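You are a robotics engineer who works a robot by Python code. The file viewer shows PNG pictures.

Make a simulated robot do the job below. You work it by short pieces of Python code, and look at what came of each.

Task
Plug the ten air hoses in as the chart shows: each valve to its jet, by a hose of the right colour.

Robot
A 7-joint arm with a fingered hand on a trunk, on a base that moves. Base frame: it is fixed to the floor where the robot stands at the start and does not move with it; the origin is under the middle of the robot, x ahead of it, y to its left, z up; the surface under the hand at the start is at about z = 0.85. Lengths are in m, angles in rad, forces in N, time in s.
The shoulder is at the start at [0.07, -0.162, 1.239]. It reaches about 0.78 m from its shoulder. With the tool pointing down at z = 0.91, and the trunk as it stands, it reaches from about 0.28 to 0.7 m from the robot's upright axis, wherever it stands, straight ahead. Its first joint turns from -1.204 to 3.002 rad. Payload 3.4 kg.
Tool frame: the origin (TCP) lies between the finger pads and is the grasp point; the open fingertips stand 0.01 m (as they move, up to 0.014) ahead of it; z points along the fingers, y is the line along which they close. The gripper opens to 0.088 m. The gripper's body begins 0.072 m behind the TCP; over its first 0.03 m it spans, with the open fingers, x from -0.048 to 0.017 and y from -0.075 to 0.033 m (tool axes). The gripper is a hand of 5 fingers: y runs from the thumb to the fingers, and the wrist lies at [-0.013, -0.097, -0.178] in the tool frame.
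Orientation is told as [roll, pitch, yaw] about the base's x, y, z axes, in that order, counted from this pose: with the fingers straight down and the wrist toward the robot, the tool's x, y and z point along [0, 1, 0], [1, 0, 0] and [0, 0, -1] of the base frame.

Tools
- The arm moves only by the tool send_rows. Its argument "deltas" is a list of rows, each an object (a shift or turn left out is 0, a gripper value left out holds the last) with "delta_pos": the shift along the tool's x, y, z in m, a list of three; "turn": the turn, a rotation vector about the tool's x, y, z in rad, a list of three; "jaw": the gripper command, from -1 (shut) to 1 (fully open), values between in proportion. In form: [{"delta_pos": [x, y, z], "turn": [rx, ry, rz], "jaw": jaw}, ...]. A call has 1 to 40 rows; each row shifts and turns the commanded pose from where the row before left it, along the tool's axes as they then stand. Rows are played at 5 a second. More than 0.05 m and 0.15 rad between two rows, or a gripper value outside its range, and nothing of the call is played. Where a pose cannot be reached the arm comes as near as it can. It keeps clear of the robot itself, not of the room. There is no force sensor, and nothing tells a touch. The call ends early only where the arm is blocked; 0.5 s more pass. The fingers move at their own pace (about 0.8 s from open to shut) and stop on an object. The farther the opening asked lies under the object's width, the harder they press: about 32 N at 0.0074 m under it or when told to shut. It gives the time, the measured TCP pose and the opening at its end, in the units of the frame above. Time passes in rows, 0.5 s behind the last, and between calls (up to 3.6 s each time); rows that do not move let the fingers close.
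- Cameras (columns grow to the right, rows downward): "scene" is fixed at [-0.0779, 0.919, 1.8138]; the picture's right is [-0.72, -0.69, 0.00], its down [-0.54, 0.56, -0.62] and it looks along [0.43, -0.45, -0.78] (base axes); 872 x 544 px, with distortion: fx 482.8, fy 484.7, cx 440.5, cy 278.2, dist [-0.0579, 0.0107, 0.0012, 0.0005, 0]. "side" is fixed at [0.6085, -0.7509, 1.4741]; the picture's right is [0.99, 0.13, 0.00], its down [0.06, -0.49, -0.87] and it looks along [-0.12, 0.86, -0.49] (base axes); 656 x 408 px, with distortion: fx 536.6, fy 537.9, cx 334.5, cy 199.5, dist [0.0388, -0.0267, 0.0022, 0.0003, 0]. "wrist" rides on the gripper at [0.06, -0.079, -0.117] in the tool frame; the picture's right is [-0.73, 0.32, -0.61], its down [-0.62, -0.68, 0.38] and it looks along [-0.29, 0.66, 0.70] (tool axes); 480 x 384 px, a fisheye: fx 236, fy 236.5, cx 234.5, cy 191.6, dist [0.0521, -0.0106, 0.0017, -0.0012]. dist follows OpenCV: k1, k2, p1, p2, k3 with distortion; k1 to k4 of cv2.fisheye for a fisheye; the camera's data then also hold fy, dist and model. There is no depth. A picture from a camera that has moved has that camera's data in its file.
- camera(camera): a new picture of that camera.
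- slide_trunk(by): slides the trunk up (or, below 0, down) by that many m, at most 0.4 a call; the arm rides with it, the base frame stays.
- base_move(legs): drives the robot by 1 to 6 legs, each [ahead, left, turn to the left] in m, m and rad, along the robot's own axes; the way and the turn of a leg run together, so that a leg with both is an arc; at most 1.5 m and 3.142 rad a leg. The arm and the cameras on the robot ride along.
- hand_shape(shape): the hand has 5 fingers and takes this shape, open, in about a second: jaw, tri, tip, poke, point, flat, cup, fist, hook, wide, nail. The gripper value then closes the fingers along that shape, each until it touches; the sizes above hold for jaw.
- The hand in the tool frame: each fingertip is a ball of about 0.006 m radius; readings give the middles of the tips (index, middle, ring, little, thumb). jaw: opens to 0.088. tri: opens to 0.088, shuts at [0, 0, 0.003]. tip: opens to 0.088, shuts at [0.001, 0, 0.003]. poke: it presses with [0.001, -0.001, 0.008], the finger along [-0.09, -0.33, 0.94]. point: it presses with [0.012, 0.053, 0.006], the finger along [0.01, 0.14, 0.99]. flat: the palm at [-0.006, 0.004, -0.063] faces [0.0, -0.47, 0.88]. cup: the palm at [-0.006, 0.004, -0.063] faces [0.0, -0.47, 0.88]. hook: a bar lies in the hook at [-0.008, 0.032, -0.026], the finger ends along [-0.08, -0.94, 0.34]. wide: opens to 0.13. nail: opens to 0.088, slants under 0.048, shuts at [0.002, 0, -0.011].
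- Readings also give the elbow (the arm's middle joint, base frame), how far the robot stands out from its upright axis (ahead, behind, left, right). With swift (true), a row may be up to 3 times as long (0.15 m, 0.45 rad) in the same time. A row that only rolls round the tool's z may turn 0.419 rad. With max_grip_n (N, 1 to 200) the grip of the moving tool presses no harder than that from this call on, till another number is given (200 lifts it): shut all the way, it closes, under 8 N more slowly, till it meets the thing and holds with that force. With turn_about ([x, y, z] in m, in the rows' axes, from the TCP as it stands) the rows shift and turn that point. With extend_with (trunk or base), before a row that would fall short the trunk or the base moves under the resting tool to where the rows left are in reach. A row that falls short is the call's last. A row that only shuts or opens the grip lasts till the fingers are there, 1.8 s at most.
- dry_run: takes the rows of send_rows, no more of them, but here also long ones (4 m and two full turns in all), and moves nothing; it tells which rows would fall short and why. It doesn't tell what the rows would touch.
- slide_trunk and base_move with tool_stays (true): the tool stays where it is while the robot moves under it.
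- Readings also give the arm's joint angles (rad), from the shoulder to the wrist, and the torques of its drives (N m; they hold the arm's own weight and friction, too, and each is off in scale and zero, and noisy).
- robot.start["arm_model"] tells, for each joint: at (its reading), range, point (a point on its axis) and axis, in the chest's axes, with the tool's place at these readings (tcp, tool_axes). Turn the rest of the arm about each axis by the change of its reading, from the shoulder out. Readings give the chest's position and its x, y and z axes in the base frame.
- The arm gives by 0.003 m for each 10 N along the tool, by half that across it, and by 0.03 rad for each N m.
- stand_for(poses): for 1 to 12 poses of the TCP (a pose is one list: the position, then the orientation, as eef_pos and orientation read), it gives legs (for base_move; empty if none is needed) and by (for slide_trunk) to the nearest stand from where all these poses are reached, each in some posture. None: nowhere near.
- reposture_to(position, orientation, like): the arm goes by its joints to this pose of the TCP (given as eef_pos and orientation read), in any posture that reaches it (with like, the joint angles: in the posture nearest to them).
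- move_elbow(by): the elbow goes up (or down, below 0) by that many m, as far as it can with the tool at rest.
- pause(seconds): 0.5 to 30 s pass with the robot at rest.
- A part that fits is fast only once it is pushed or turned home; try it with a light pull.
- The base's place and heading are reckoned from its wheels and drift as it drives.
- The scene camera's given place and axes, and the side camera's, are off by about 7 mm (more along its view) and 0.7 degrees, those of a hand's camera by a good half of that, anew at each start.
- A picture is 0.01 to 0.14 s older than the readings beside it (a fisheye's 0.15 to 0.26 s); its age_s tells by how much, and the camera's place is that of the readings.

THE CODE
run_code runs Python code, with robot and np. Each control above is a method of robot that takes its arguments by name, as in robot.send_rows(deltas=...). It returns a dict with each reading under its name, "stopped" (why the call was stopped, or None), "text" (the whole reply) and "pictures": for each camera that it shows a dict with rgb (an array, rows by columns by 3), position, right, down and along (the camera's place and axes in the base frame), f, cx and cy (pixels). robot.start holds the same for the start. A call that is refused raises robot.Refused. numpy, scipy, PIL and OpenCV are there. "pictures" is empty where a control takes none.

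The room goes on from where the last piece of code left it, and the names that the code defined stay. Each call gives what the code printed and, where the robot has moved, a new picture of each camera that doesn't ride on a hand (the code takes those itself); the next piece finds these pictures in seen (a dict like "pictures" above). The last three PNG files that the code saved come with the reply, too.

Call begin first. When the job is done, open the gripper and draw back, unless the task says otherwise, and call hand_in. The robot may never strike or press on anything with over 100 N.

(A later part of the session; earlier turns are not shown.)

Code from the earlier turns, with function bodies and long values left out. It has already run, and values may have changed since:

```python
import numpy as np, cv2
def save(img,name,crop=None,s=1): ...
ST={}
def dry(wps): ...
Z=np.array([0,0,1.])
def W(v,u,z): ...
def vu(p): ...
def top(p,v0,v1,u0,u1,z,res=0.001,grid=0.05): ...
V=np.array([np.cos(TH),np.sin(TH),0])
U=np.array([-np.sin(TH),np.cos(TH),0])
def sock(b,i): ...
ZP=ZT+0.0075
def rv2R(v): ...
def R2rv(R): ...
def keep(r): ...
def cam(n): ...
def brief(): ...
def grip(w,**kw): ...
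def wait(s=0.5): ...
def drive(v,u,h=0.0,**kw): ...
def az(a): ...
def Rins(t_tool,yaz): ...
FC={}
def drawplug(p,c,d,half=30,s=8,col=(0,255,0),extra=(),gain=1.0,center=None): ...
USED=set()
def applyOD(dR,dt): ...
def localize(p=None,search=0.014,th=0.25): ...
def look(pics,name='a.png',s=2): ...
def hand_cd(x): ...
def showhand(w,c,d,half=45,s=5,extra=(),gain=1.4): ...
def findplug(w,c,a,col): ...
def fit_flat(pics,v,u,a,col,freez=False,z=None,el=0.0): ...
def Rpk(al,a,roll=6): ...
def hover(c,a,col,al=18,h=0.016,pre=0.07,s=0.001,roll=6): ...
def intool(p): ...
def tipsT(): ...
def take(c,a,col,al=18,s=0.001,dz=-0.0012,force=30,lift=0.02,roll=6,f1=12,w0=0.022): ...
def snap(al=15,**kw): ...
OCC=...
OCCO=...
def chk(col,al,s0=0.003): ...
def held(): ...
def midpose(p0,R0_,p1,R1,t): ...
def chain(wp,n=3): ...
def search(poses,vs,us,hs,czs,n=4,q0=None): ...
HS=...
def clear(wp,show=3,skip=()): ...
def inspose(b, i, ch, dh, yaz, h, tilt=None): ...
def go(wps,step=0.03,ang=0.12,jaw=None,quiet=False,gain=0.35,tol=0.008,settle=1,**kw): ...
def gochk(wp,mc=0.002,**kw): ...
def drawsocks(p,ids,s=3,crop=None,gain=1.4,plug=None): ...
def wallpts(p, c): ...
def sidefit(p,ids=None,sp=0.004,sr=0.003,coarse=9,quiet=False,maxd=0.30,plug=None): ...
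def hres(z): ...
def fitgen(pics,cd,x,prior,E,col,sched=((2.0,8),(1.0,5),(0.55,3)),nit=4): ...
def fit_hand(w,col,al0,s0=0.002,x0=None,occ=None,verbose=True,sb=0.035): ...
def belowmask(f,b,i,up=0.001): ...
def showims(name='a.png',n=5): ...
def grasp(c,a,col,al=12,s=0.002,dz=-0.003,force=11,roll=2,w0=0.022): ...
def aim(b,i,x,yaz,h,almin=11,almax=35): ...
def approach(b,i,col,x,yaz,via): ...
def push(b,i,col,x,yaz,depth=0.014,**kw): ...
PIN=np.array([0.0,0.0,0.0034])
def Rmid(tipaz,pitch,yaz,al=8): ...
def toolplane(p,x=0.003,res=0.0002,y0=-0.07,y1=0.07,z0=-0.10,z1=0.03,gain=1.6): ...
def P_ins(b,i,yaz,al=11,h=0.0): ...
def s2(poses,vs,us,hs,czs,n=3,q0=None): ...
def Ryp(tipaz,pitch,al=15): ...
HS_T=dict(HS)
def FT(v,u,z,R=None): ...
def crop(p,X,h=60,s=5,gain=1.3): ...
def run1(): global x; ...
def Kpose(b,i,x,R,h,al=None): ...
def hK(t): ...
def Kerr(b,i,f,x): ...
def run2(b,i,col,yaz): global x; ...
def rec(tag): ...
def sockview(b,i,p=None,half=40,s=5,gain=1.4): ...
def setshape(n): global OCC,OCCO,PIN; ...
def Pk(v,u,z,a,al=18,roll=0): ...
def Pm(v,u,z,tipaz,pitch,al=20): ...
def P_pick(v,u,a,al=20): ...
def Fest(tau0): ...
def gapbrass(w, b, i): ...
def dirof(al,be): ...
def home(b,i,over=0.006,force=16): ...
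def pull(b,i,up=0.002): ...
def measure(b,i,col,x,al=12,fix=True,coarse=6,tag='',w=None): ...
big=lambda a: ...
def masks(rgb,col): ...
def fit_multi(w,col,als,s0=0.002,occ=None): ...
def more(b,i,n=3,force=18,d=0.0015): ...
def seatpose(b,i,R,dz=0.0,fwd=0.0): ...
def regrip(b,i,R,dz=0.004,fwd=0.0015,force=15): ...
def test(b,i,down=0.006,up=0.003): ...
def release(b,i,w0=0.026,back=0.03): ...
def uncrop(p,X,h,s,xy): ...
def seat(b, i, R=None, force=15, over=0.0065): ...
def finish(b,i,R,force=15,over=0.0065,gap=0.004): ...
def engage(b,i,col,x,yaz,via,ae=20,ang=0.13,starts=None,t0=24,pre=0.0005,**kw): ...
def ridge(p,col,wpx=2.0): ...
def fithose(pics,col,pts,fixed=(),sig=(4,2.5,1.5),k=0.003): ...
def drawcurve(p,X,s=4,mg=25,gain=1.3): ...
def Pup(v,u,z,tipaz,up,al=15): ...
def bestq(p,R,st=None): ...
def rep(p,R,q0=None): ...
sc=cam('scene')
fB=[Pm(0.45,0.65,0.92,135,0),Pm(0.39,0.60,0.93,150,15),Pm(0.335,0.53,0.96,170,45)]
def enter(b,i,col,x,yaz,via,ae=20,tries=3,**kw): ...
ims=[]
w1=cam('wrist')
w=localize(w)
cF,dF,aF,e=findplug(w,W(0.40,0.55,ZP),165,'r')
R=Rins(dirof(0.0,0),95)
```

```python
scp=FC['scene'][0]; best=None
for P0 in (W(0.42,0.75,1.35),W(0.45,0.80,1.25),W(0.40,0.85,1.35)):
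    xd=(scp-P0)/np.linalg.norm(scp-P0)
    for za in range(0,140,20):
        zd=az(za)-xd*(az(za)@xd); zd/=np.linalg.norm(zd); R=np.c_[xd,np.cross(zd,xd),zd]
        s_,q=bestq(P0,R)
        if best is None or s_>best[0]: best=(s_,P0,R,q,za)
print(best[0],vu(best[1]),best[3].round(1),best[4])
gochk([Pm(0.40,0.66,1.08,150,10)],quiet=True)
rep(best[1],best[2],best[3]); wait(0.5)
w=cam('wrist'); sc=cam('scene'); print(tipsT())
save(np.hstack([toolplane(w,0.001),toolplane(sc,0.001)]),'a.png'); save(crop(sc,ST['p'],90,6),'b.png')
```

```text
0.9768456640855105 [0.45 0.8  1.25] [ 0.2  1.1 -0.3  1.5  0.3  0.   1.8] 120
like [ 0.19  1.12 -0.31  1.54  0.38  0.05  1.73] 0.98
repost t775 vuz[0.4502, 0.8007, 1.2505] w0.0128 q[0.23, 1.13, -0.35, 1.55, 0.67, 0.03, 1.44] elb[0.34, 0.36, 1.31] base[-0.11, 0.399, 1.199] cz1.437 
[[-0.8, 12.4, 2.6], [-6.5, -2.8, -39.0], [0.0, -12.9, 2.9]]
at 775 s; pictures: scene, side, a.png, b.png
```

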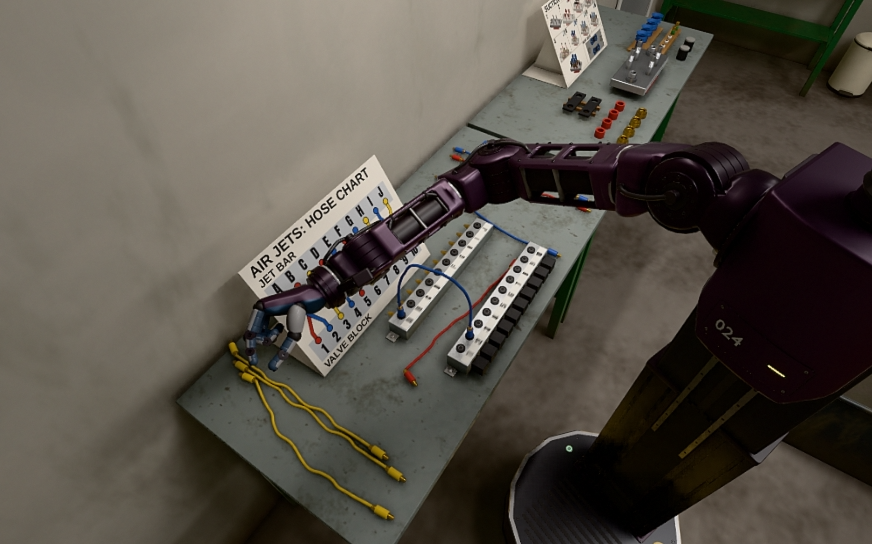

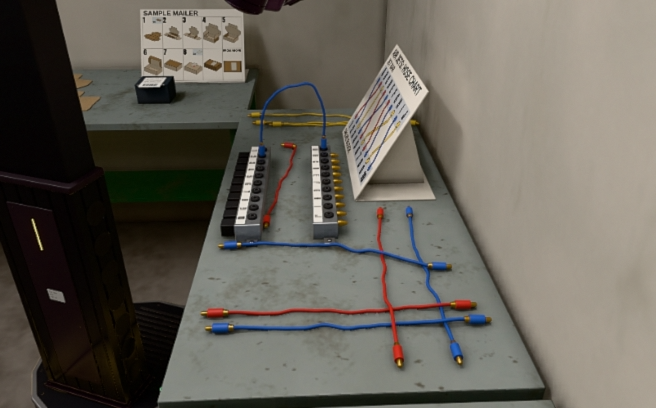

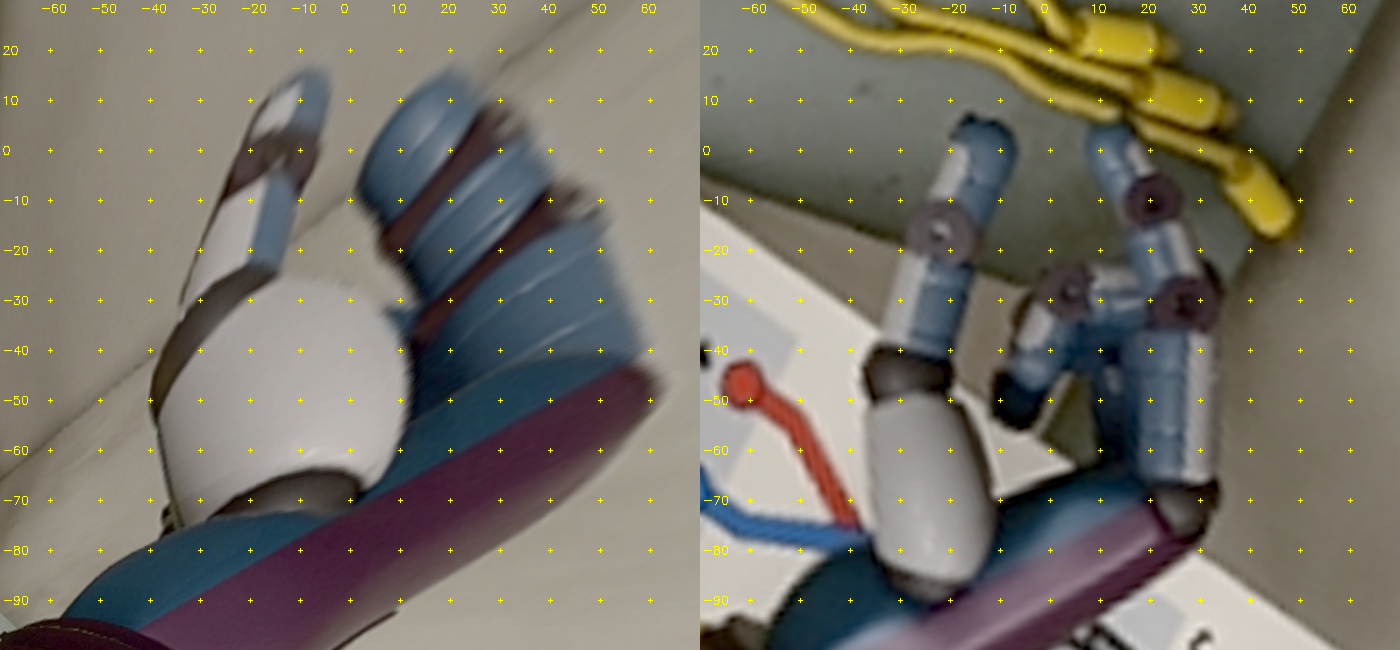

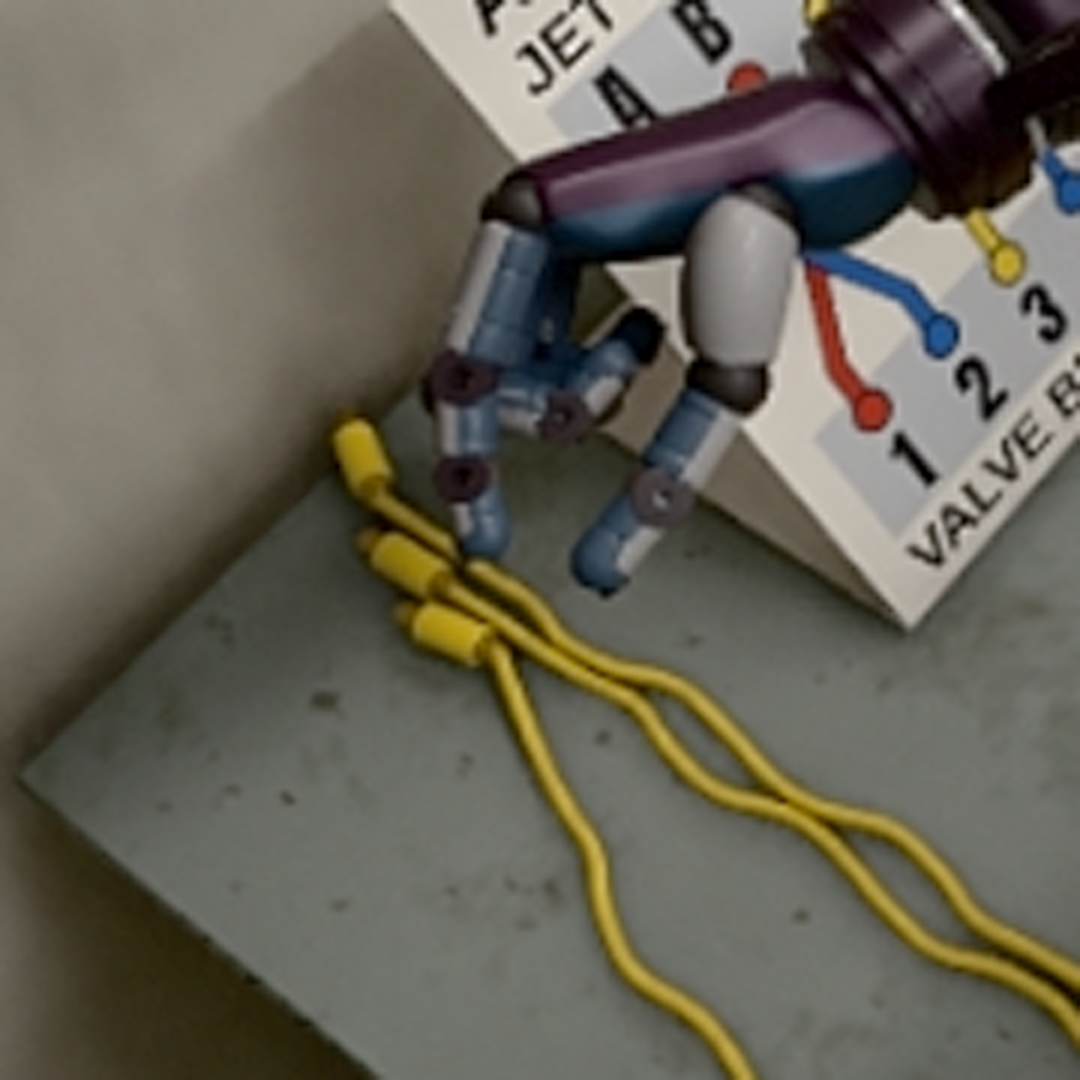

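```python
src='''
HS_T.update({'thip':((0,-0.0215,-0.013),0.007),'thmcp':((0.001,-0.029,-0.041),0.009),'thb':((0.003,-0.024,-0.062),0.014),'idip':((0.002,0.021,-0.007),0.006),'ipip':((0.005,0.028,-0.028),0.007),
 'mdip':((-0.007,0.004,-0.026),0.006),'mpip':((-0.008,0.028,-0.027),0.007)})
YB=0.0
def Tpose(b,i,x,R,h,off=np.zeros(3),al=None):
    xx=x.copy()
    if al is not None: xx[3]=al
    ch,dh=hand_cd(xx); return (sock(b,i)+off+(h+0.002)*Z-R@(ch+0.023*dh),R)
def meas(b,i,col,x,tag,coarse=3,w=None,keepim=True):
    w=w or cam('wrist')
    f=sidefit(w,coarse=coarse,quiet=True,plug=hand_cd(x),maxd=0.24); good=f['fit'][1]>=18 and f['fit'][2]<0.0012
    if not good: print('weak socket fit',f['fit']); f=w
    ch,dh,x=fit_hand(w,col,0,s0=x[0],x0=x,occ=belowmask(f,b,i),verbose=False); ST['x']=x
    e=f['tp']+f['tR']@(ch+0.023*dh)-sock(b,i)-0.002*Z; dw=f['tR']@dh
    ray=(sock(b,i)-f['position'])*[1,1,0]; ray/=np.linalg.norm(ray); ST['ray']=ray
    print('  ',tag,'t%.1f'%ST['r']['time_s'],(x[:3]*1000).round(1),np.degrees(x[3:]).round(0),'r%.2f'%ST['he'],'e',(vu(e)*1000).round(1),'ray %.1f side %.1f'%(e@ray*1000,e@np.cross(Z,ray)*1000),'tilt',np.degrees(vu(dw)[:2]).round(0),f.get('fit',[0,0])[1],(vu(f['dx'][:3])*1000).round(1) if good else '')
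    if keepim: ims.append(drawsocks(f,[(b,i)],4,(155,178,245,268),plug=(f['tp']+f['tR']@ch,dw)))
    return x,e,f,good
def adopt(f,g=0.5):
    applyOD(np.eye(3),g*np.r_[f['dx'][:2],0]); ST['p']=f['tp'].copy(); ST['R']=rv2R(0.5*R2rv(f['tR']@ST['R'].T))@ST['R']
def enter(b,i,col,x,yaz,via,aelim=(14,30),ang=0.13,offs=(0,0.0013,-0.0013,0.0026,-0.0026),**kw):
    def AE(x): return np.radians(np.clip(np.degrees(x[3]),*aelim))
    def Re(x): return Rins(dirof(AE(x),0.7*x[4]),yaz)
    R=Re(x)
    go((list(via)+[Tpose(b,i,x,R,0.032)] if via else [])+[Tpose(b,i,x,R,0.012)+(0.012,)],step=0.03,ang=ang,quiet=True,**kw)
    w=cam('wrist'); a0=np.degrees(x[3]); x=fit_multi(w,col,(a0-3,a0-30,a0+18,a0-55),s0=x[0]); ST['x']=x
    if ST['he']>0.24: ims.append(showhand(w,*hand_cd(x),40,4)); print('bad fit / plug lost',ST['r']['grip_width']); return False,x
    x,e,f,good=meas(b,i,col,x,'hover',8,w)
    if not good: return False,x
    adopt(f); R=Re(x); ae=AE(x); tl=ae-x[3]; h0=0.002+0.004*abs(np.sin(tl))
    go([Tpose(b,i,x,R,h0+0.001,BIAS*ST['ray'])],step=0.006,quiet=True,gain=0)
    for o in offs:
        for k in range(4):
            x,e,f,good=meas(b,i,col,x,'servo',keepim=False); d=(o+BIAS)*ST['ray']+h0*Z-e
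            if ST['he']>0.24 or not good or abs(x[1])>0.005 or x[0]<-0.0065: print('grip or fit not good'); ims.append(showhand(f,*hand_cd(x),40,4)); return False,x
            if np.hypot(d[0],d[1])<0.0007 or (k==3 and np.hypot(d[0],d[1])<0.0012): break
            go([(ST['p']+d*[0.85,0.85,0.7],R)],step=0.006,quiet=True,gain=0)
        ims.append(drawsocks(f,[(b,i)],4,(155,178,245,268),plug=(f['tp']+f['tR']@hand_cd(x)[0],f['tR']@hand_cd(x)[1])))
        ST['tau0']=np.array(ST['r']['joint torques']); ptop=ST['p']+d*[0.6,0.6,0]; tl=ae-x[3]
        p1=ptop-(e[2]+0.0025-0.003*abs(np.sin(tl)))*Z; wp=[(p1,R)]
        if abs(tl)>0.08:
            n=int(abs(tl)/0.1)+1; p00=Tpose(b,i,x,R,0)[0]
            wp+=[(p1+Tpose(b,i,x,R,0,al=x[3]+tl*k/n)[0]-p00-0.003*abs(np.sin(tl))*k/n*Z,R) for k in range(1,n+1)]
        go(wp,step=0.003,quiet=True,gain=0); xx=x.copy()
        if abs(tl)>0.08: xx[3]=ae
        for k in range(2):
            xx,e,f,good=meas(b,i,col,xx,'touch'); F=Fest(ST['tau0'])
            if e[2]<-0.0032 or (e[2]>-0.0012 and xx[0]<x[0]-0.0008) or k==1: break
            go([(ST['p']-0.002*Z,R)],quiet=True,gain=0)
        print('      F',F.round(0),'brass',round(gapbrass(f,b,i)))
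        if e[2]<-0.0028:
            ST['home']=(ST['p']-(0.012+e[2])*Z,R); ST['inray']=e@ST['ray']; return True,xx
        go([(ST['p']+(ptop[2]-ST['p'][2]+0.0005)*Z,R)],step=0.004,quiet=True,gain=0); x=xx
    go([(ST['p']+0.005*Z,R)],quiet=True,gain=0); return False,x
BIAS=0.0
def pick(c,a,col,al=18,s=0.002,dz=-0.0002,force=12,roll=-2,nlim=(-0.0024,0.0012),ha=0):
    for k in range(3):
        c2,a2,e,w=hover(c,a+ha,col,al=al,h=0.02,pre=0,s=s,roll=roll); ims.append(drawplug(w,c2,az(a2),40,4,gain=1.4))
        assert e<0.19 and np.linalg.norm(c2-c)<0.012,'plug not where expected'
        c,a=c2,a2
        ok,x=grasp(c,a+ha,col,al=al,s=s,dz=dz,force=force,roll=roll,w0=0.023)
        assert ST['he']<0.25,'no plug in hand'
        if nlim[0]<x[1]<nlim[1] and abs(x[4])<0.12 and -0.002<x[0]<0.007: return x
        print('   regrasp'); dz+=float(np.clip(-0.0008-x[1],-0.0015,0.0015))*0.7
        go([(ST['p']-0.0175*Z,ST['R'])],step=0.006,quiet=True,gain=0); grip(0.024); go([(ST['p']+0.02*Z,ST['R'])],step=0.01,quiet=True)
    raise Exception('no good grip')
'''
open('/workdir/runs/start0/lib28.py','w').write(src); exec(src); HS.update(HS_T)
grip(0.024)
rep(*Pk(0.41,0.64,1.06,160,18,0),[0.2,1.2,-1.0,1.4,0.6,0.1,1.1])
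gochk([Pk(0.409,0.562,0.93,160,18,0)]); wait(0.5); w=cam('wrist'); cF,dF,aF,e=findplug(w,cF,aF,'r'); print(vu(cF),aF,e)
via=[Pm(0.385,0.555,0.92,165,20),Pm(0.335,0.51,0.955,172,60)]
print(dry([Pk(*vu(cF),aF,18,0)]+via+[P_ins(0,0,85,20)])[:200]); look([w],'a.png',2)
```

```text
like [ 1.18  1.45 -1.92  1.55 -0.7   0.23  2.51] 0.49
repost t780 vuz[0.4107, 0.6411, 1.0632] w0.0243 q[1.31, 1.44, -2.06, 1.57, -0.72, 0.21, 2.55] elb[0.37, 0.34, 1.41] base[-0.11, 0.399, 1.199] cz1.437 
t782 vuz[0.4118, 0.5643, 0.934] w0.0243 q[0.33, 1.24, -1.32, 1.18, 0.21, 0.35, 1.44] elb[0.35, 0.34, 1.32] base[-0.11, 0.399, 1.199] cz1.437  err [1.7 2.  1.1] 0.002
[0.4078 0.5615 0.8578] 159.8376112044081 0.15004330464717394
every row is in reach
fingertips at the last pose, as now bent (base frame): [[0.261, 0.525, 0.908], [0.226, 0.501, 0.93], [0.224, 0.498, 0.945], [0.223, 0.496, 0.955], [0.264, 0.488, 0.909]]
at 783 s; pictures: scene, side, a.png
```

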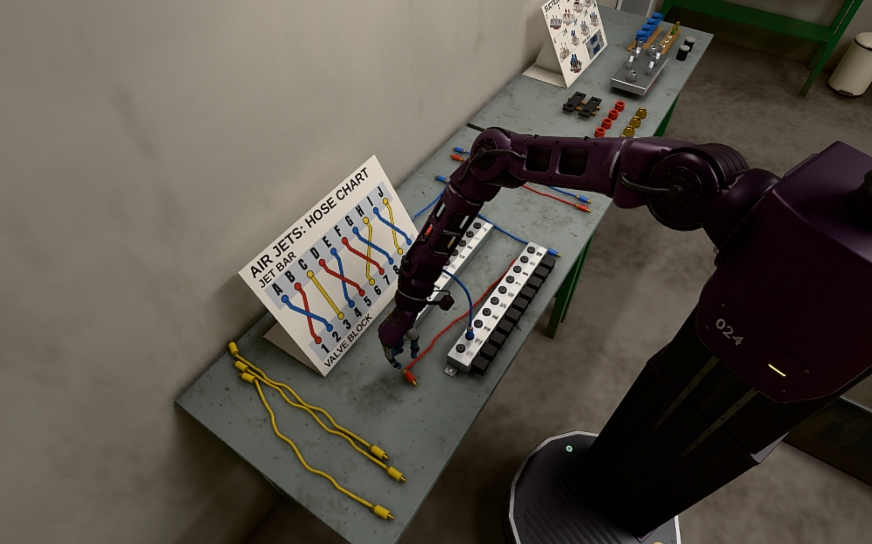

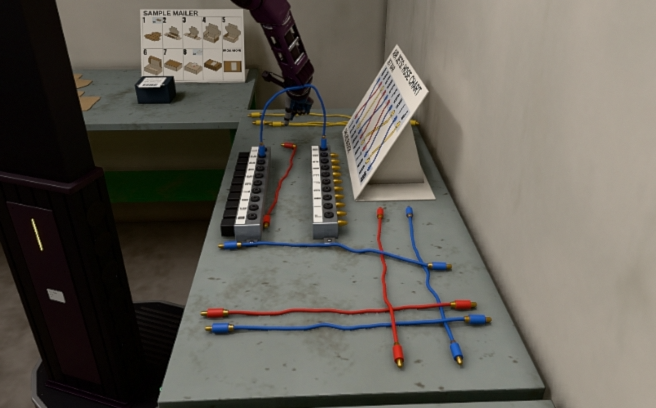

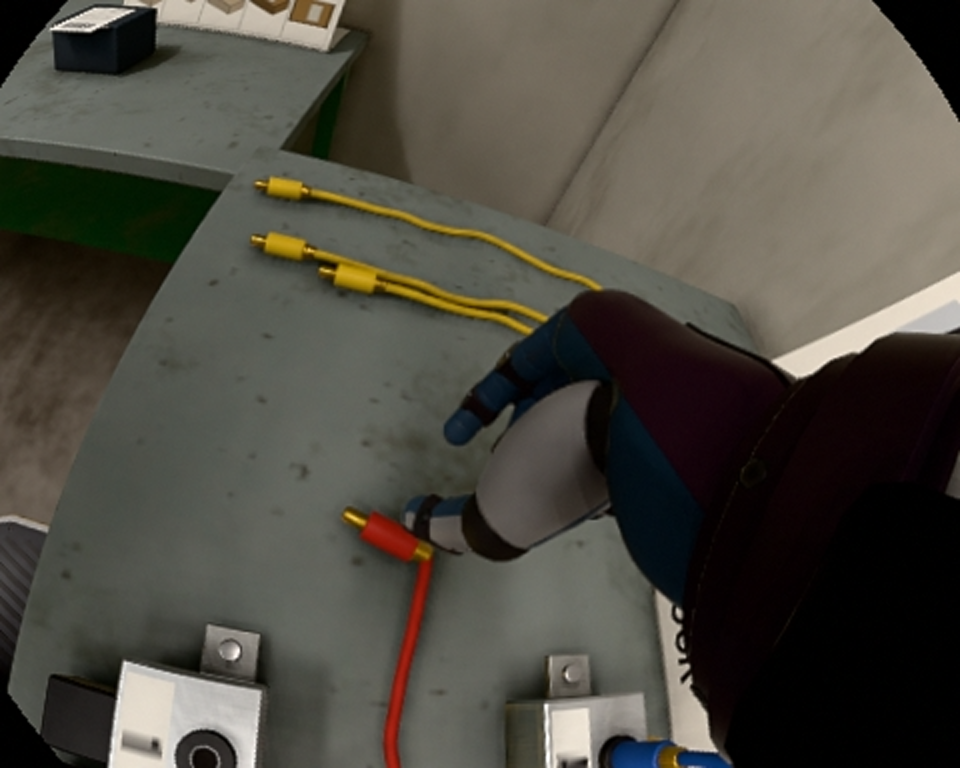

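```python
ims=[]
try:
    x=pick(cF,aF,'r',roll=-6,s=0.001,dz=0.0)
    ok,x=enter(0,0,'r',x,85,via); print(ok)
    if ok: print(seat(0,0))
finally:
    showims(); w=cam('wrist'); look([w],'b.png',2); print(brief())
```

```text
t784 vuz[0.4118, 0.5619, 0.8798] w0.0243 q[0.44, 1.04, -1.5, 0.86, 0.09, 0.45, 1.61] elb[0.33, 0.38, 1.28] base[-0.11, 0.399, 1.199] cz1.437  err [ 1.9  0.3 -0.8] 0.004
plug [0.4088 0.5612 0.8578] 160.5 res 0.084 moved [ 1.  -0.3 -0. ]
hand s,n,y [ 1.5  0.4 -0. ] al,be [21.9  0.8] res 0.056 w 0.0095
   t788.2 [[0.7, 11.4, 2.9], [-7.0, -2.2, -49.3], [0.3, -12.0, 3.0]]
   hover t791.7 [1.5 1.2 0.2] [19.  3.] r0.13 e [-1.3  0.6 10.7] ray -0.9 side 1.1 tilt [-3.  3.] 52 [-0.1 -0.4 -0.1]
   servo t792.5 [1.5 1.2 0.2] [18.  3.] r0.13 e [-0.9  0.4  4.8] ray -0.6 side 0.8 tilt [-0.  1.] 58 [-0.4  0.5  1.3]
   servo t793.0 [1.5 1.2 0.2] [19.  3.] r0.13 e [ 0.1 -0.2  1.7] ray 0.0 side -0.2 tilt [0. 1.] 62 [-0.6  0.3  0.9]
   touch t793.6 [1.5 0.4 0.2] [16.  3.] r0.14 e [-1.3 -1.  -2.2] ray -1.6 side -0.4 tilt [-2.  1.] 61 [ 0.1 -0.3  0.5]
   touch t794.5 [0.8 0.3 0.2] [15.  2.] r0.13 e [-1.8 -1.  -3.3] ray -2.1 side -0.2 tilt [-3. -0.] 59 [0.3 0.  0.6]
      F [ 0. -1. -4.] brass 130
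True
   catch F [ 0. -2. -8.] brass 116
   push lag [-0.2  1.3  4.7] F [  1.  -0. -15.] [[1.0, 9.9, 2.4], [-6.5, -2.3, -49.6], [-3.1, -11.7, 0.8]] brass 109
   more lag [-0.5  1.4  5.8] F [  2.   1. -18.] [[1.0, 9.9, 2.4], [-6.5, -2.3, -49.6], [-3.1, -11.7, 0.8]] brass 96
   more lag [-1.   1.9  4.6] F [  3.   1. -15.] [[1.4, 9.1, 2.9], [-6.5, -2.3, -49.6], [-4.6, -11.3, 1.4]] brass 87
   more lag [-0.6  2.1  5.1] F [  2.   0. -17.] [[1.4, 9.1, 2.9], [-6.5, -2.3, -49.6], [-5.9, -11.2, 1.7]] brass 101
False
t805 vuz[0.3416, 0.4609, 0.9081] w0.0115 q[-0.48, 0.67, -0.62, 1.42, -1.35, -1.16, 1.05] elb[0.2, 0.25, 1.2] base[-0.11, 0.399, 1.199] cz1.436
at 805 s; pictures: scene, side, a.png, b.png
```

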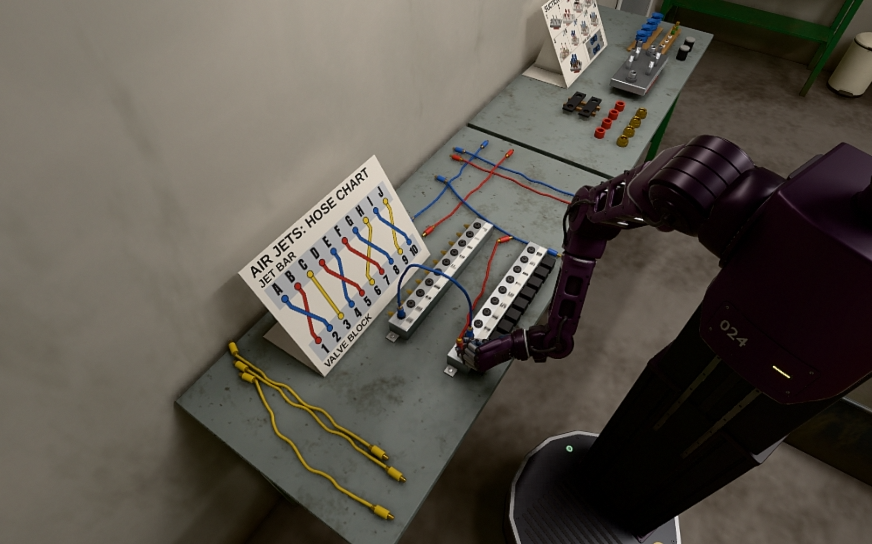

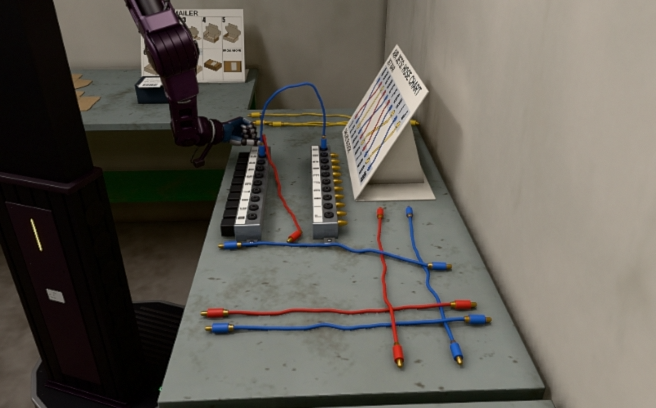

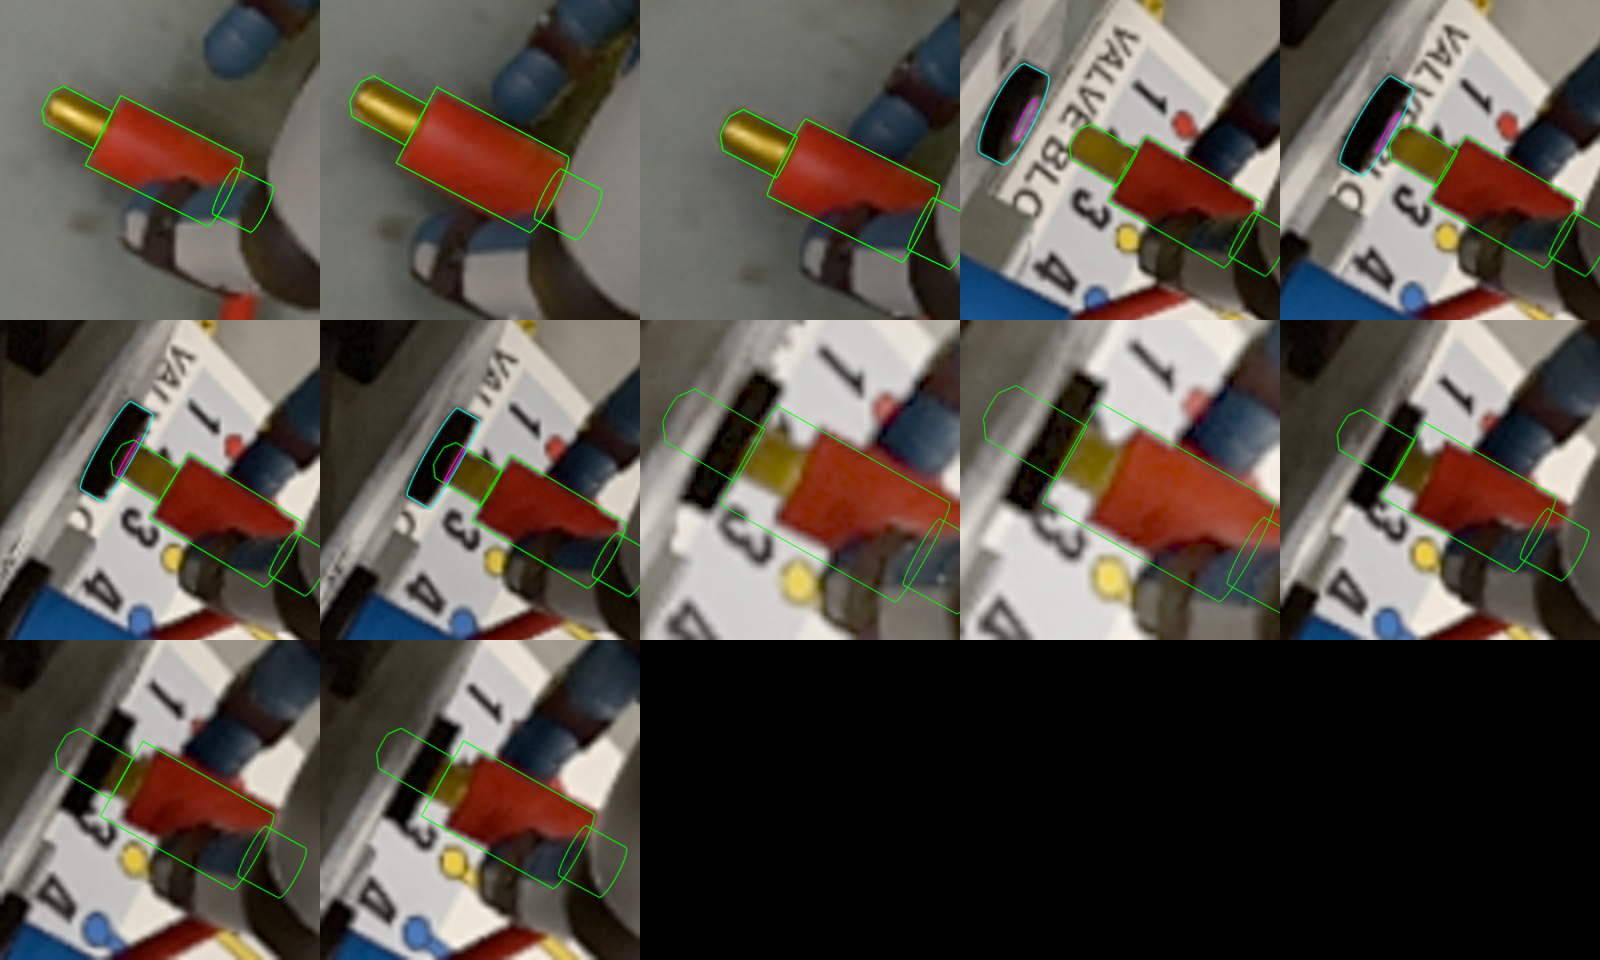

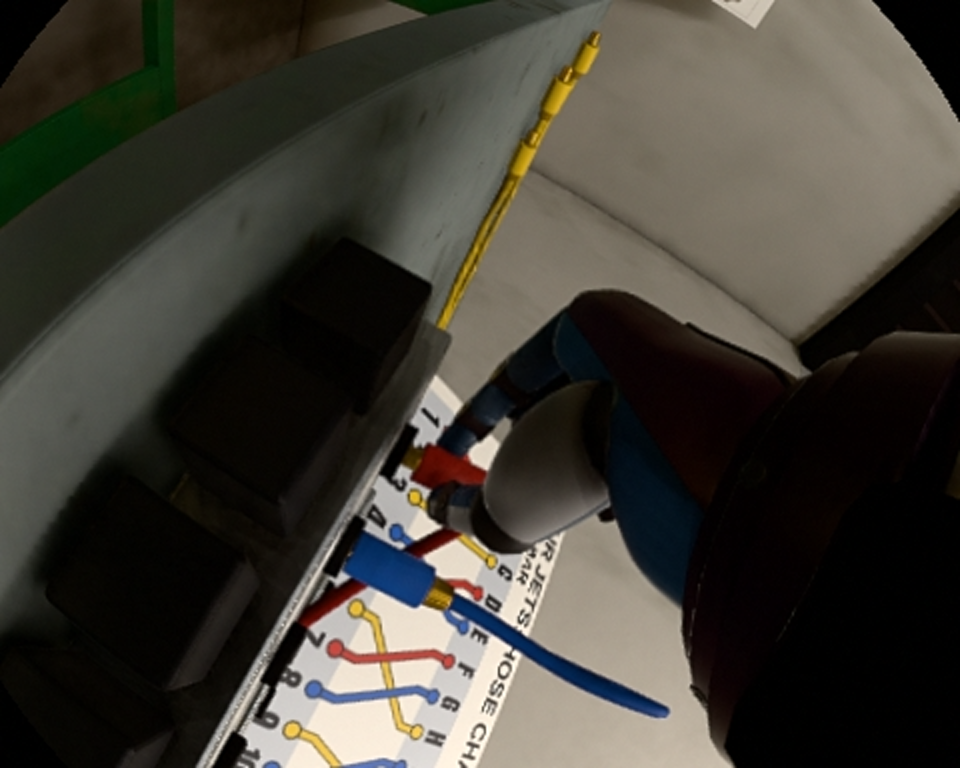

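```python
src='''
def plugh(f,b,i,col,g0=0.004):
    # height of the body's front face over the flange, and lean, for a plug standing in the socket
    p=dict(f); p['occ']=np.maximum(belowmask(f,b,i),OCCO if ST['r']['grip_width']>0.017 else OCC); c0=sock(b,i)
    def cd(x):
        d=-(Z+x[1]*V+x[2]*U); d/=np.linalg.norm(d); return c0-0.003*Z-(x[0]+0.016)*d+x[3]*np.cross(Z,ST['ray']),d
    ST['ray']=(c0-f['position'])*[1,1,0]; ST['ray']/=np.linalg.norm(ST['ray'])
    x,e=fitgen([p],cd,[g0,0,0,0],lambda x:np.array([(x[0]-g0)/0.02,x[1]/0.02,x[2]/0.02,x[3]/0.0005]),[5e-5,3e-3,3e-3,5e-5],col,((2,7),(0.8,4),(0.55,3)))
    return x[0],cd(x),e
def status(b,i,col,tag,g0=0.003):
    w=cam('wrist'); f=sidefit(w,coarse=5,quiet=True,maxd=0.24,plug=((sock(b,i)+0.016*Z-w['tp'])@w['tR'],-Z@w['tR']))
    good=f['fit'][1]>=18 and f['fit'][2]<0.0012
    if not good: f=w
    g,(c,d),e=plugh(f,b,i,col,g0); br=gapbrass(f,b,i); rel=(c-f['tp'])@f['tR']-PIN
    print('  ',tag,'t%.1f'%ST['r']['time_s'],'gap %.1f'%(g*1000),'r%.2f'%e,'brass',round(br),'rel',(rel*1000).round(1),'F',Fest(ST['tau0']).round(0),tipsT()[::2],f.get('fit',[0,0])[1])
    ims.append(drawplug(f,c,d,30,8,gain=2.0,center=sock(b,i)+0.008*Z)); return g,f,good,rel
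def finish(b,i,col,R,force=21,fwd=0.0008,wig=0.0009):
    if ST['r']['grip_width']<0.017: grip(0.024)
    go([seatpose(b,i,R,0.009,fwd)],step=0.006,quiet=True)
    g,f,good,rel=status(b,i,col,'open',0.005)
    if good: adopt(f)
    go([seatpose(b,i,R,max(g,0)+0.006,fwd)],step=0.006,quiet=True,gain=0)
    keep(robot.send_rows(deltas=[{'jaw':-1},{'jaw':-1}],max_grip_n=8)); ST['tau0']=np.array(ST['r']['joint torques']); p0=ST['p'].copy()
    D=max(g,0)+0.008; n=int(np.ceil(D/0.0018))
    wp=[(p0-D*k/n*Z+(wig*az(135*k) if 1<k<n else 0),R) for k in range(0,n+1)]
    go(wp,step=0.004,quiet=True,gain=0,max_grip_n=force); g,f,good,rel=status(b,i,col,'push',0.001)
    for k in range(2):
        if g<0.0008 or Fest(ST['tau0'])[2]<-26 or rel[0]<-0.005: break
        p1=ST['p']; go([(p1-0.001*Z+wig*az(40),R),(p1-0.002*Z-wig*az(40),R),(p1-0.003*Z,R)],step=0.004,quiet=True,gain=0); g,f,good,rel=status(b,i,col,'more',0.001)
    up=0.0055+max(0,-Fest(ST['tau0'])[2]-10)*0.0004
    if g<0.0008:
        go([(ST['p']+(up+0.003)*Z,R)],step=0.004,quiet=True,gain=0,max_grip_n=12); g,f,good,rel=status(b,i,col,'pull',0.0)
        go([(ST['p']-0.0025*Z,R)],quiet=True,gain=0,settle=0)
    else: go([(ST['p']+up*Z,R)],step=0.004,quiet=True,gain=0,max_grip_n=12,settle=0)
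    grip(0.024); USED.add((b,i)); return g<0.0008
def backoff(b,i,col,back=0.03):
    zh=ST['R'][:,2]*[1,1,0]; zh/=np.linalg.norm(zh)
    go([(ST['p']-0.012*zh+0.002*Z,ST['R'])],step=0.008,quiet=True); g=status(b,i,col,'free',0.0)[0]
    go([(ST['p']-(back-0.012)*zh+0.004*Z,ST['R'])],step=0.01,quiet=True,settle=0); return g
'''
open('/workdir/runs/start0/lib29.py','w').write(src); exec(src)
ims=[]
try:
    R=Rins(dirof(np.radians(18),0),85)
    go([(ST['p']+0.006*Z,ST['R'])],quiet=True,gain=0,settle=0)
    ok=finish(0,0,'r',R); print(ok)
finally: showims(); print(brief())
```

```text
open t807.7 gap 5.2 r0.14 brass 108 rel [ 2.7 -0.5  0.3] F [-1.  0. -1.] [[-0.2, 19.7, 3.0], [0.6, -18.9, 3.0]] 45
   push t812.2 gap 5.3 r0.13 brass 104 rel [-0.9  0.4  0.3] F [  2.   1. -15.] [[0.1, 10.3, 4.4], [-7.6, -9.1, 1.6]] 37
   more t813.2 gap 6.0 r0.14 brass 98 rel [-3.9  0.7  0. ] F [  2.   0. -17.] [[0.1, 10.3, 4.4], [-10.5, -7.9, 1.0]] 34
   more t814.1 gap 6.0 r0.15 brass 103 rel [-5.4  0.5 -0.5] F [  3.   1. -19.] [[0.3, 9.9, 2.6], [-11.5, -9.4, 0.5]] 35
False
t816 vuz[0.3431, 0.4593, 0.9131] w0.0251 q[-0.49, 0.67, -0.62, 1.43, -1.38, -1.18, 1.09] elb[0.2, 0.24, 1.2] base[-0.11, 0.398, 1.199] cz1.436
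at 817 s; pictures: scene, side, a.png
```

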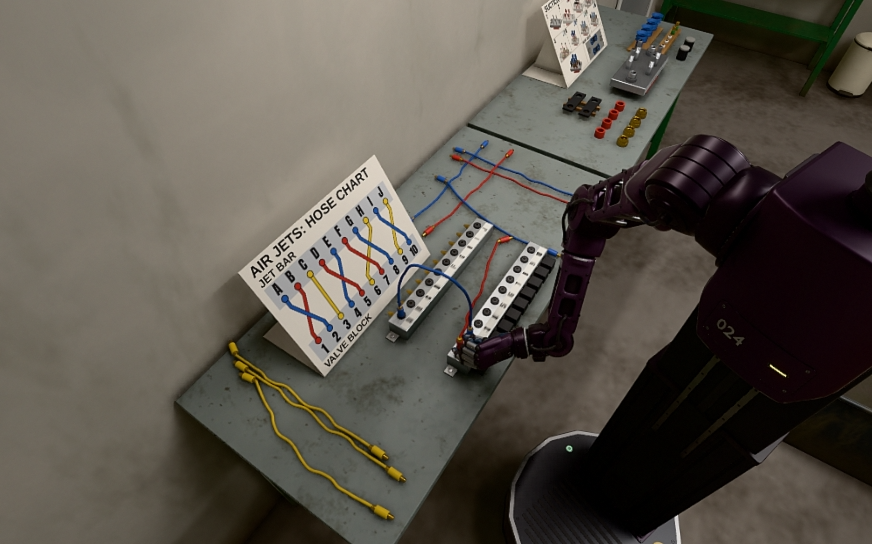

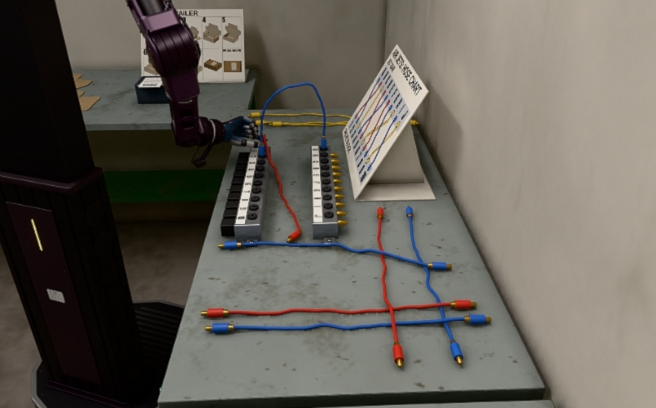

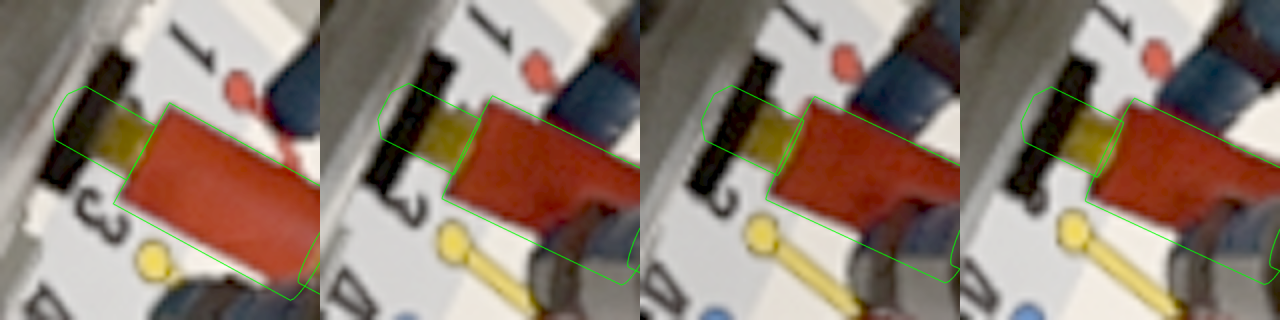

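```python
ims=[]
g=backoff(0,0,'r',0.04); R=ST['R']
gochk([(ST['p']+W(-0.04,0.03,0.04),R)],quiet=True)
setshape('nail'); grip(0.026)
USED.discard((0,0))
for yz in (58,65):
    Rn=Rins(dirof(np.radians(12),0),yz); P=seatpose(0,0,Rn,0.008,0.001); print(yz,bestq(*P)); clear([P,seatpose(0,0,Rn,-0.002,0.001)])
Rn=Rins(dirof(np.radians(12),0),60)
o=s2([seatpose(0,0,Rn,0.008,0.001)],[-0.2,-0.12],[0.4,0.5,0.6],[0.0,0.4,0.8,1.2],[1.3,1.44],n=5); showims()
```

```text
free t817.4 gap 5.1 r0.15 brass 91 rel [-4.4 -0.4 10.3] F [-2. -1.  0.] [[0.3, 18.1, 3.1], [0.5, -19.4, 1.6]] 36
58 (np.float64(0.44910423249329534), array([-0.4267,  0.0873,  0.118 ,  1.3288, -1.6859, -0.9646,  0.8115]))
clear [('plug0_1', 5, 'thip', '0/1'), ('vsock', 6, 'thip', '1/1'), ('valve', 8, 'idip', '1/1')]
65 (np.float64(0.47592744528176406), array([-0.4812,  0.1632,  0.044 ,  1.3408, -1.7068, -0.9378,  0.8825]))
clear [('plug0_1', 1, 'thip', '0/1'), ('vsock', 4, 'thip', '1/1'), ('valve', 8, 'idip', '1/1')]
   0.85 [-0.2  0.6  0.   1.3] [0.3, 0.5, -0.8, 1.6, -1.0, -0.6, 0.2] [0.3, 0.5, -0.8, 1.6, -1.0, -0.6, 0.2] elb [-0.04, 0.3, 1.04]
   0.77 [-0.2   0.6   0.4   1.44] [-0.0, 0.4, -0.3, 1.0, -2.1, -0.6, 1.3] [-0.0, 0.4, -0.3, 1.0, -2.1, -0.6, 1.3] elb [-0.01, 0.39, 1.15]
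   0.75 [-0.12  0.6   0.4   1.44] [-0.3, 0.3, -0.3, 1.2, -2.1, -0.6, 1.2] [-0.3, 0.3, -0.3, 1.2, -2.1, -0.6, 1.2] elb [-0.01, 0.37, 1.15]
   0.69 [-0.2  0.5  0.   1.3] [0.3, 0.3, -1.0, 1.5, -1.0, -0.7, 0.1] [0.3, 0.3, -1.0, 1.5, -1.0, -0.7, 0.1] elb [-0.02, 0.27, 1.02]
   0.69 [-0.12  0.6   0.    1.3 ] [-0.0, 0.6, -0.7, 1.8, -1.1, -0.6, 0.2] [-0.0, 0.6, -0.7, 1.8, -1.1, -0.6, 0.2] elb [-0.04, 0.29, 1.03]
at 823 s; pictures: scene, side, a.png
```

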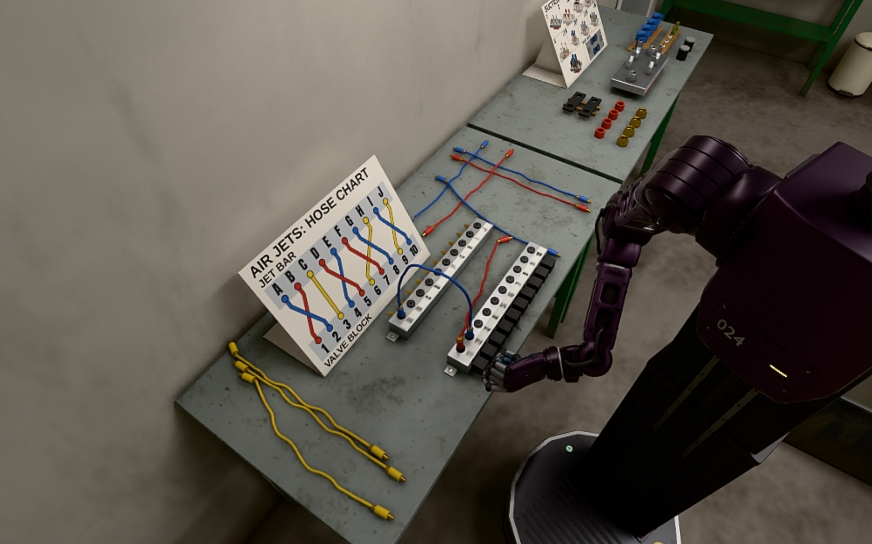

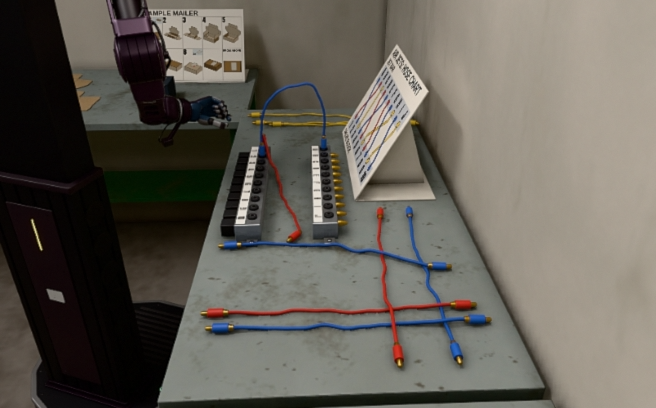

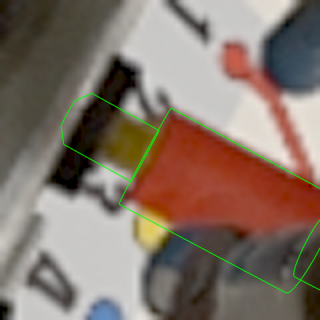

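```python
ims=[]
Rn=Rins(dirof(np.radians(12),0),55)
try:
    gochk([seatpose(0,0,Rn,0.025,-0.05),seatpose(0,0,Rn,0.011,-0.022)],quiet=True)
    ST['tau0']=np.array(ST['r']['joint torques'])
    g,f,good,rel=status(0,0,'r','look',0.005); adopt(f)
    ok=finish(0,0,'r',Rn,force=17,fwd=0.0005); print(ok)
finally: showims(); print(brief())
```

```text
look t824.8 gap 6.2 r0.14 brass 93 rel [ 2.   0.6 20.3] F [0. 0. 0.] [[2.2, 18.9, -11.3], [1.4, -20.6, -12.0]] 55
   open t826.0 gap 5.8 r0.18 brass 128 rel [2.1 0.8 3.1] F [ 2. -0. -1.] [[2.2, 18.9, -11.3], [1.4, -20.6, -12.0]] 46
   push t830.5 gap 0.8 r0.17 brass 2 rel [ 1.5 -0.4 -2.9] F [ -1.   1. -12.] [[3.2, 9.8, -10.8], [-1.1, -10.7, -13.2]] 25
   pull t831.6 gap -0.4 r0.12 brass 3 rel [ 6.  0. -1.] F [1. 2. 4.] [[2.7, 8.4, -9.6], [2.9, -11.9, -12.2]] 36
True
t833 vuz[0.3539, 0.452, 0.9122] w0.0250 q[-0.38, 0.22, -0.11, 1.3, -1.46, -1.18, 0.78] elb[0.09, 0.29, 1.14] base[-0.111, 0.399, 1.199] cz1.436
at 833 s; pictures: scene, side, a.png
```

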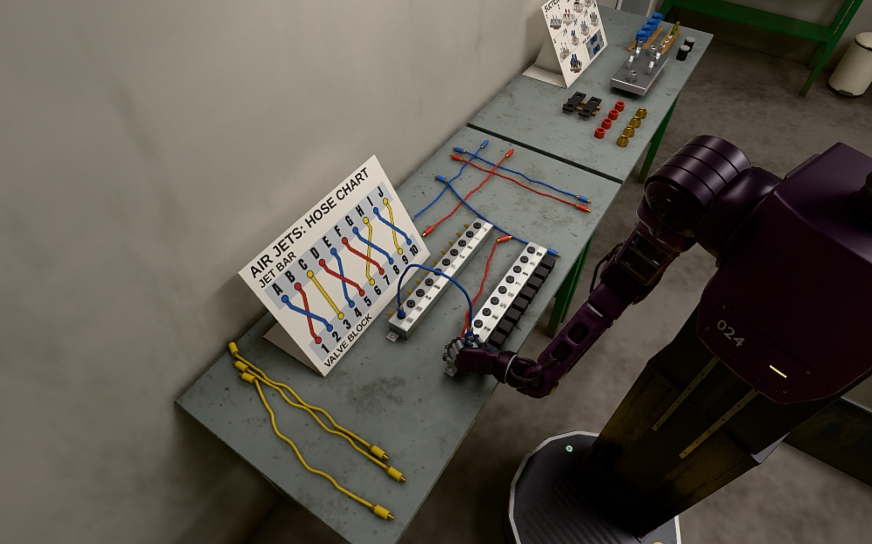

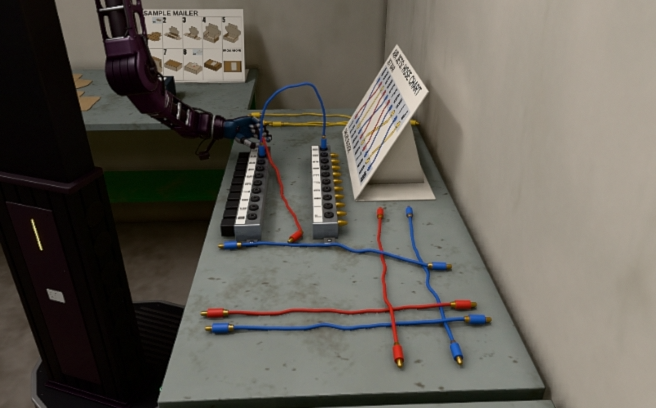

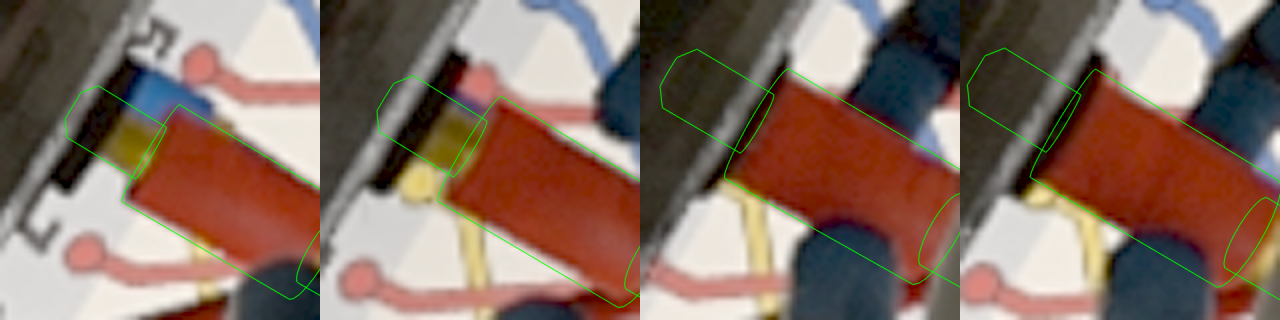

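```python
ims=[]
g=backoff(0,0,'r',0.035); R=ST['R']
gochk([(ST['p']+W(-0.01,0.005,0.02),R)],quiet=True); status(0,0,'r','high',0.0)
gochk([(W(0.26,0.48,1.0),R)],quiet=True)
drive(-0.12,0.05,1.2)
setshape('tip'); grip(0.024)
rep(*Pm(0.33,0.12,1.06,225,20))
drive(0.035,0.05,1.35,tool_stays=True)
rep(*Pk(0.42,0.11,0.98,232,18,0),[0.0,1.2,-1.1,1.4,-0.6,1.0,1.0]); wait(0.5)
w=cam('wrist'); w=localize(w); look([w],'b.png',2); showims()
cF,dF,aF,e=findplug(w,W(0.43,0.095,ZP),230,'r'); print(vu(cF),aF,e)
save(top(w,0.34,0.52,0.0,0.25,ZP,0.0003,0.02),'c.png')
```

```text
free t834.4 gap 0.5 r0.13 brass 3 rel [ 2.5 -1.1 11.4] F [-0.  1.  1.] [[0.9, 18.5, -10.4], [1.9, -18.3, -11.8]] 38
   high t836.2 gap 0.4 r0.21 brass 8 rel [17.8  2.8 50.1] F [-1.  1.  1.] [[0.9, 18.5, -10.4], [1.9, -18.3, -11.8]] 66
drive t840 vuz[0.2557, 0.1362, 0.997] w0.0250 q[-0.56, 0.04, -0.17, 1.8, -1.54, -1.3, 0.43] elb[0.01, -0.07, 1.16] base[-0.118, 0.052, 1.193] cz1.436 
like [-0.17  1.8  -0.97  1.8  -0.06  0.56  0.72] 0.72
repost t846 vuz[0.3307, 0.1205, 1.0647] w0.0224 q[-0.19, 1.79, -0.96, 1.81, -0.05, 0.54, 0.71] elb[0.36, -0.03, 1.48] base[-0.118, 0.052, 1.193] cz1.442 
drive t850 vuz[0.3287, 0.1222, 1.0635] w0.0224 q[0.89, 1.85, -2.2, 2.33, 0.65, 0.01, -0.17] elb[0.49, -0.04, 1.47] base[0.031, 0.049, 1.35] cz1.441 
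like [-0.06  1.51 -1.17  1.56 -0.37  0.71  1.03] 0.7
repost t852 vuz[0.4198, 0.1106, 0.9833] w0.0224 q[-0.0, 1.55, -1.25, 1.62, -0.34, 0.68, 1.01] elb[0.51, 0.03, 1.4] base[0.031, 0.049, 1.35] cz1.433 
localize n 7 good 7 shift [ 2.6  0.4 -1.1] yaw 0.0053 tilt [ 0.0004 -0.0001] res 0.08
[0.4341 0.0898 0.8578] 233.6518426467753 0.119351961991536
at 853 s; pictures: scene, side, b.png, a.png, c.png
```

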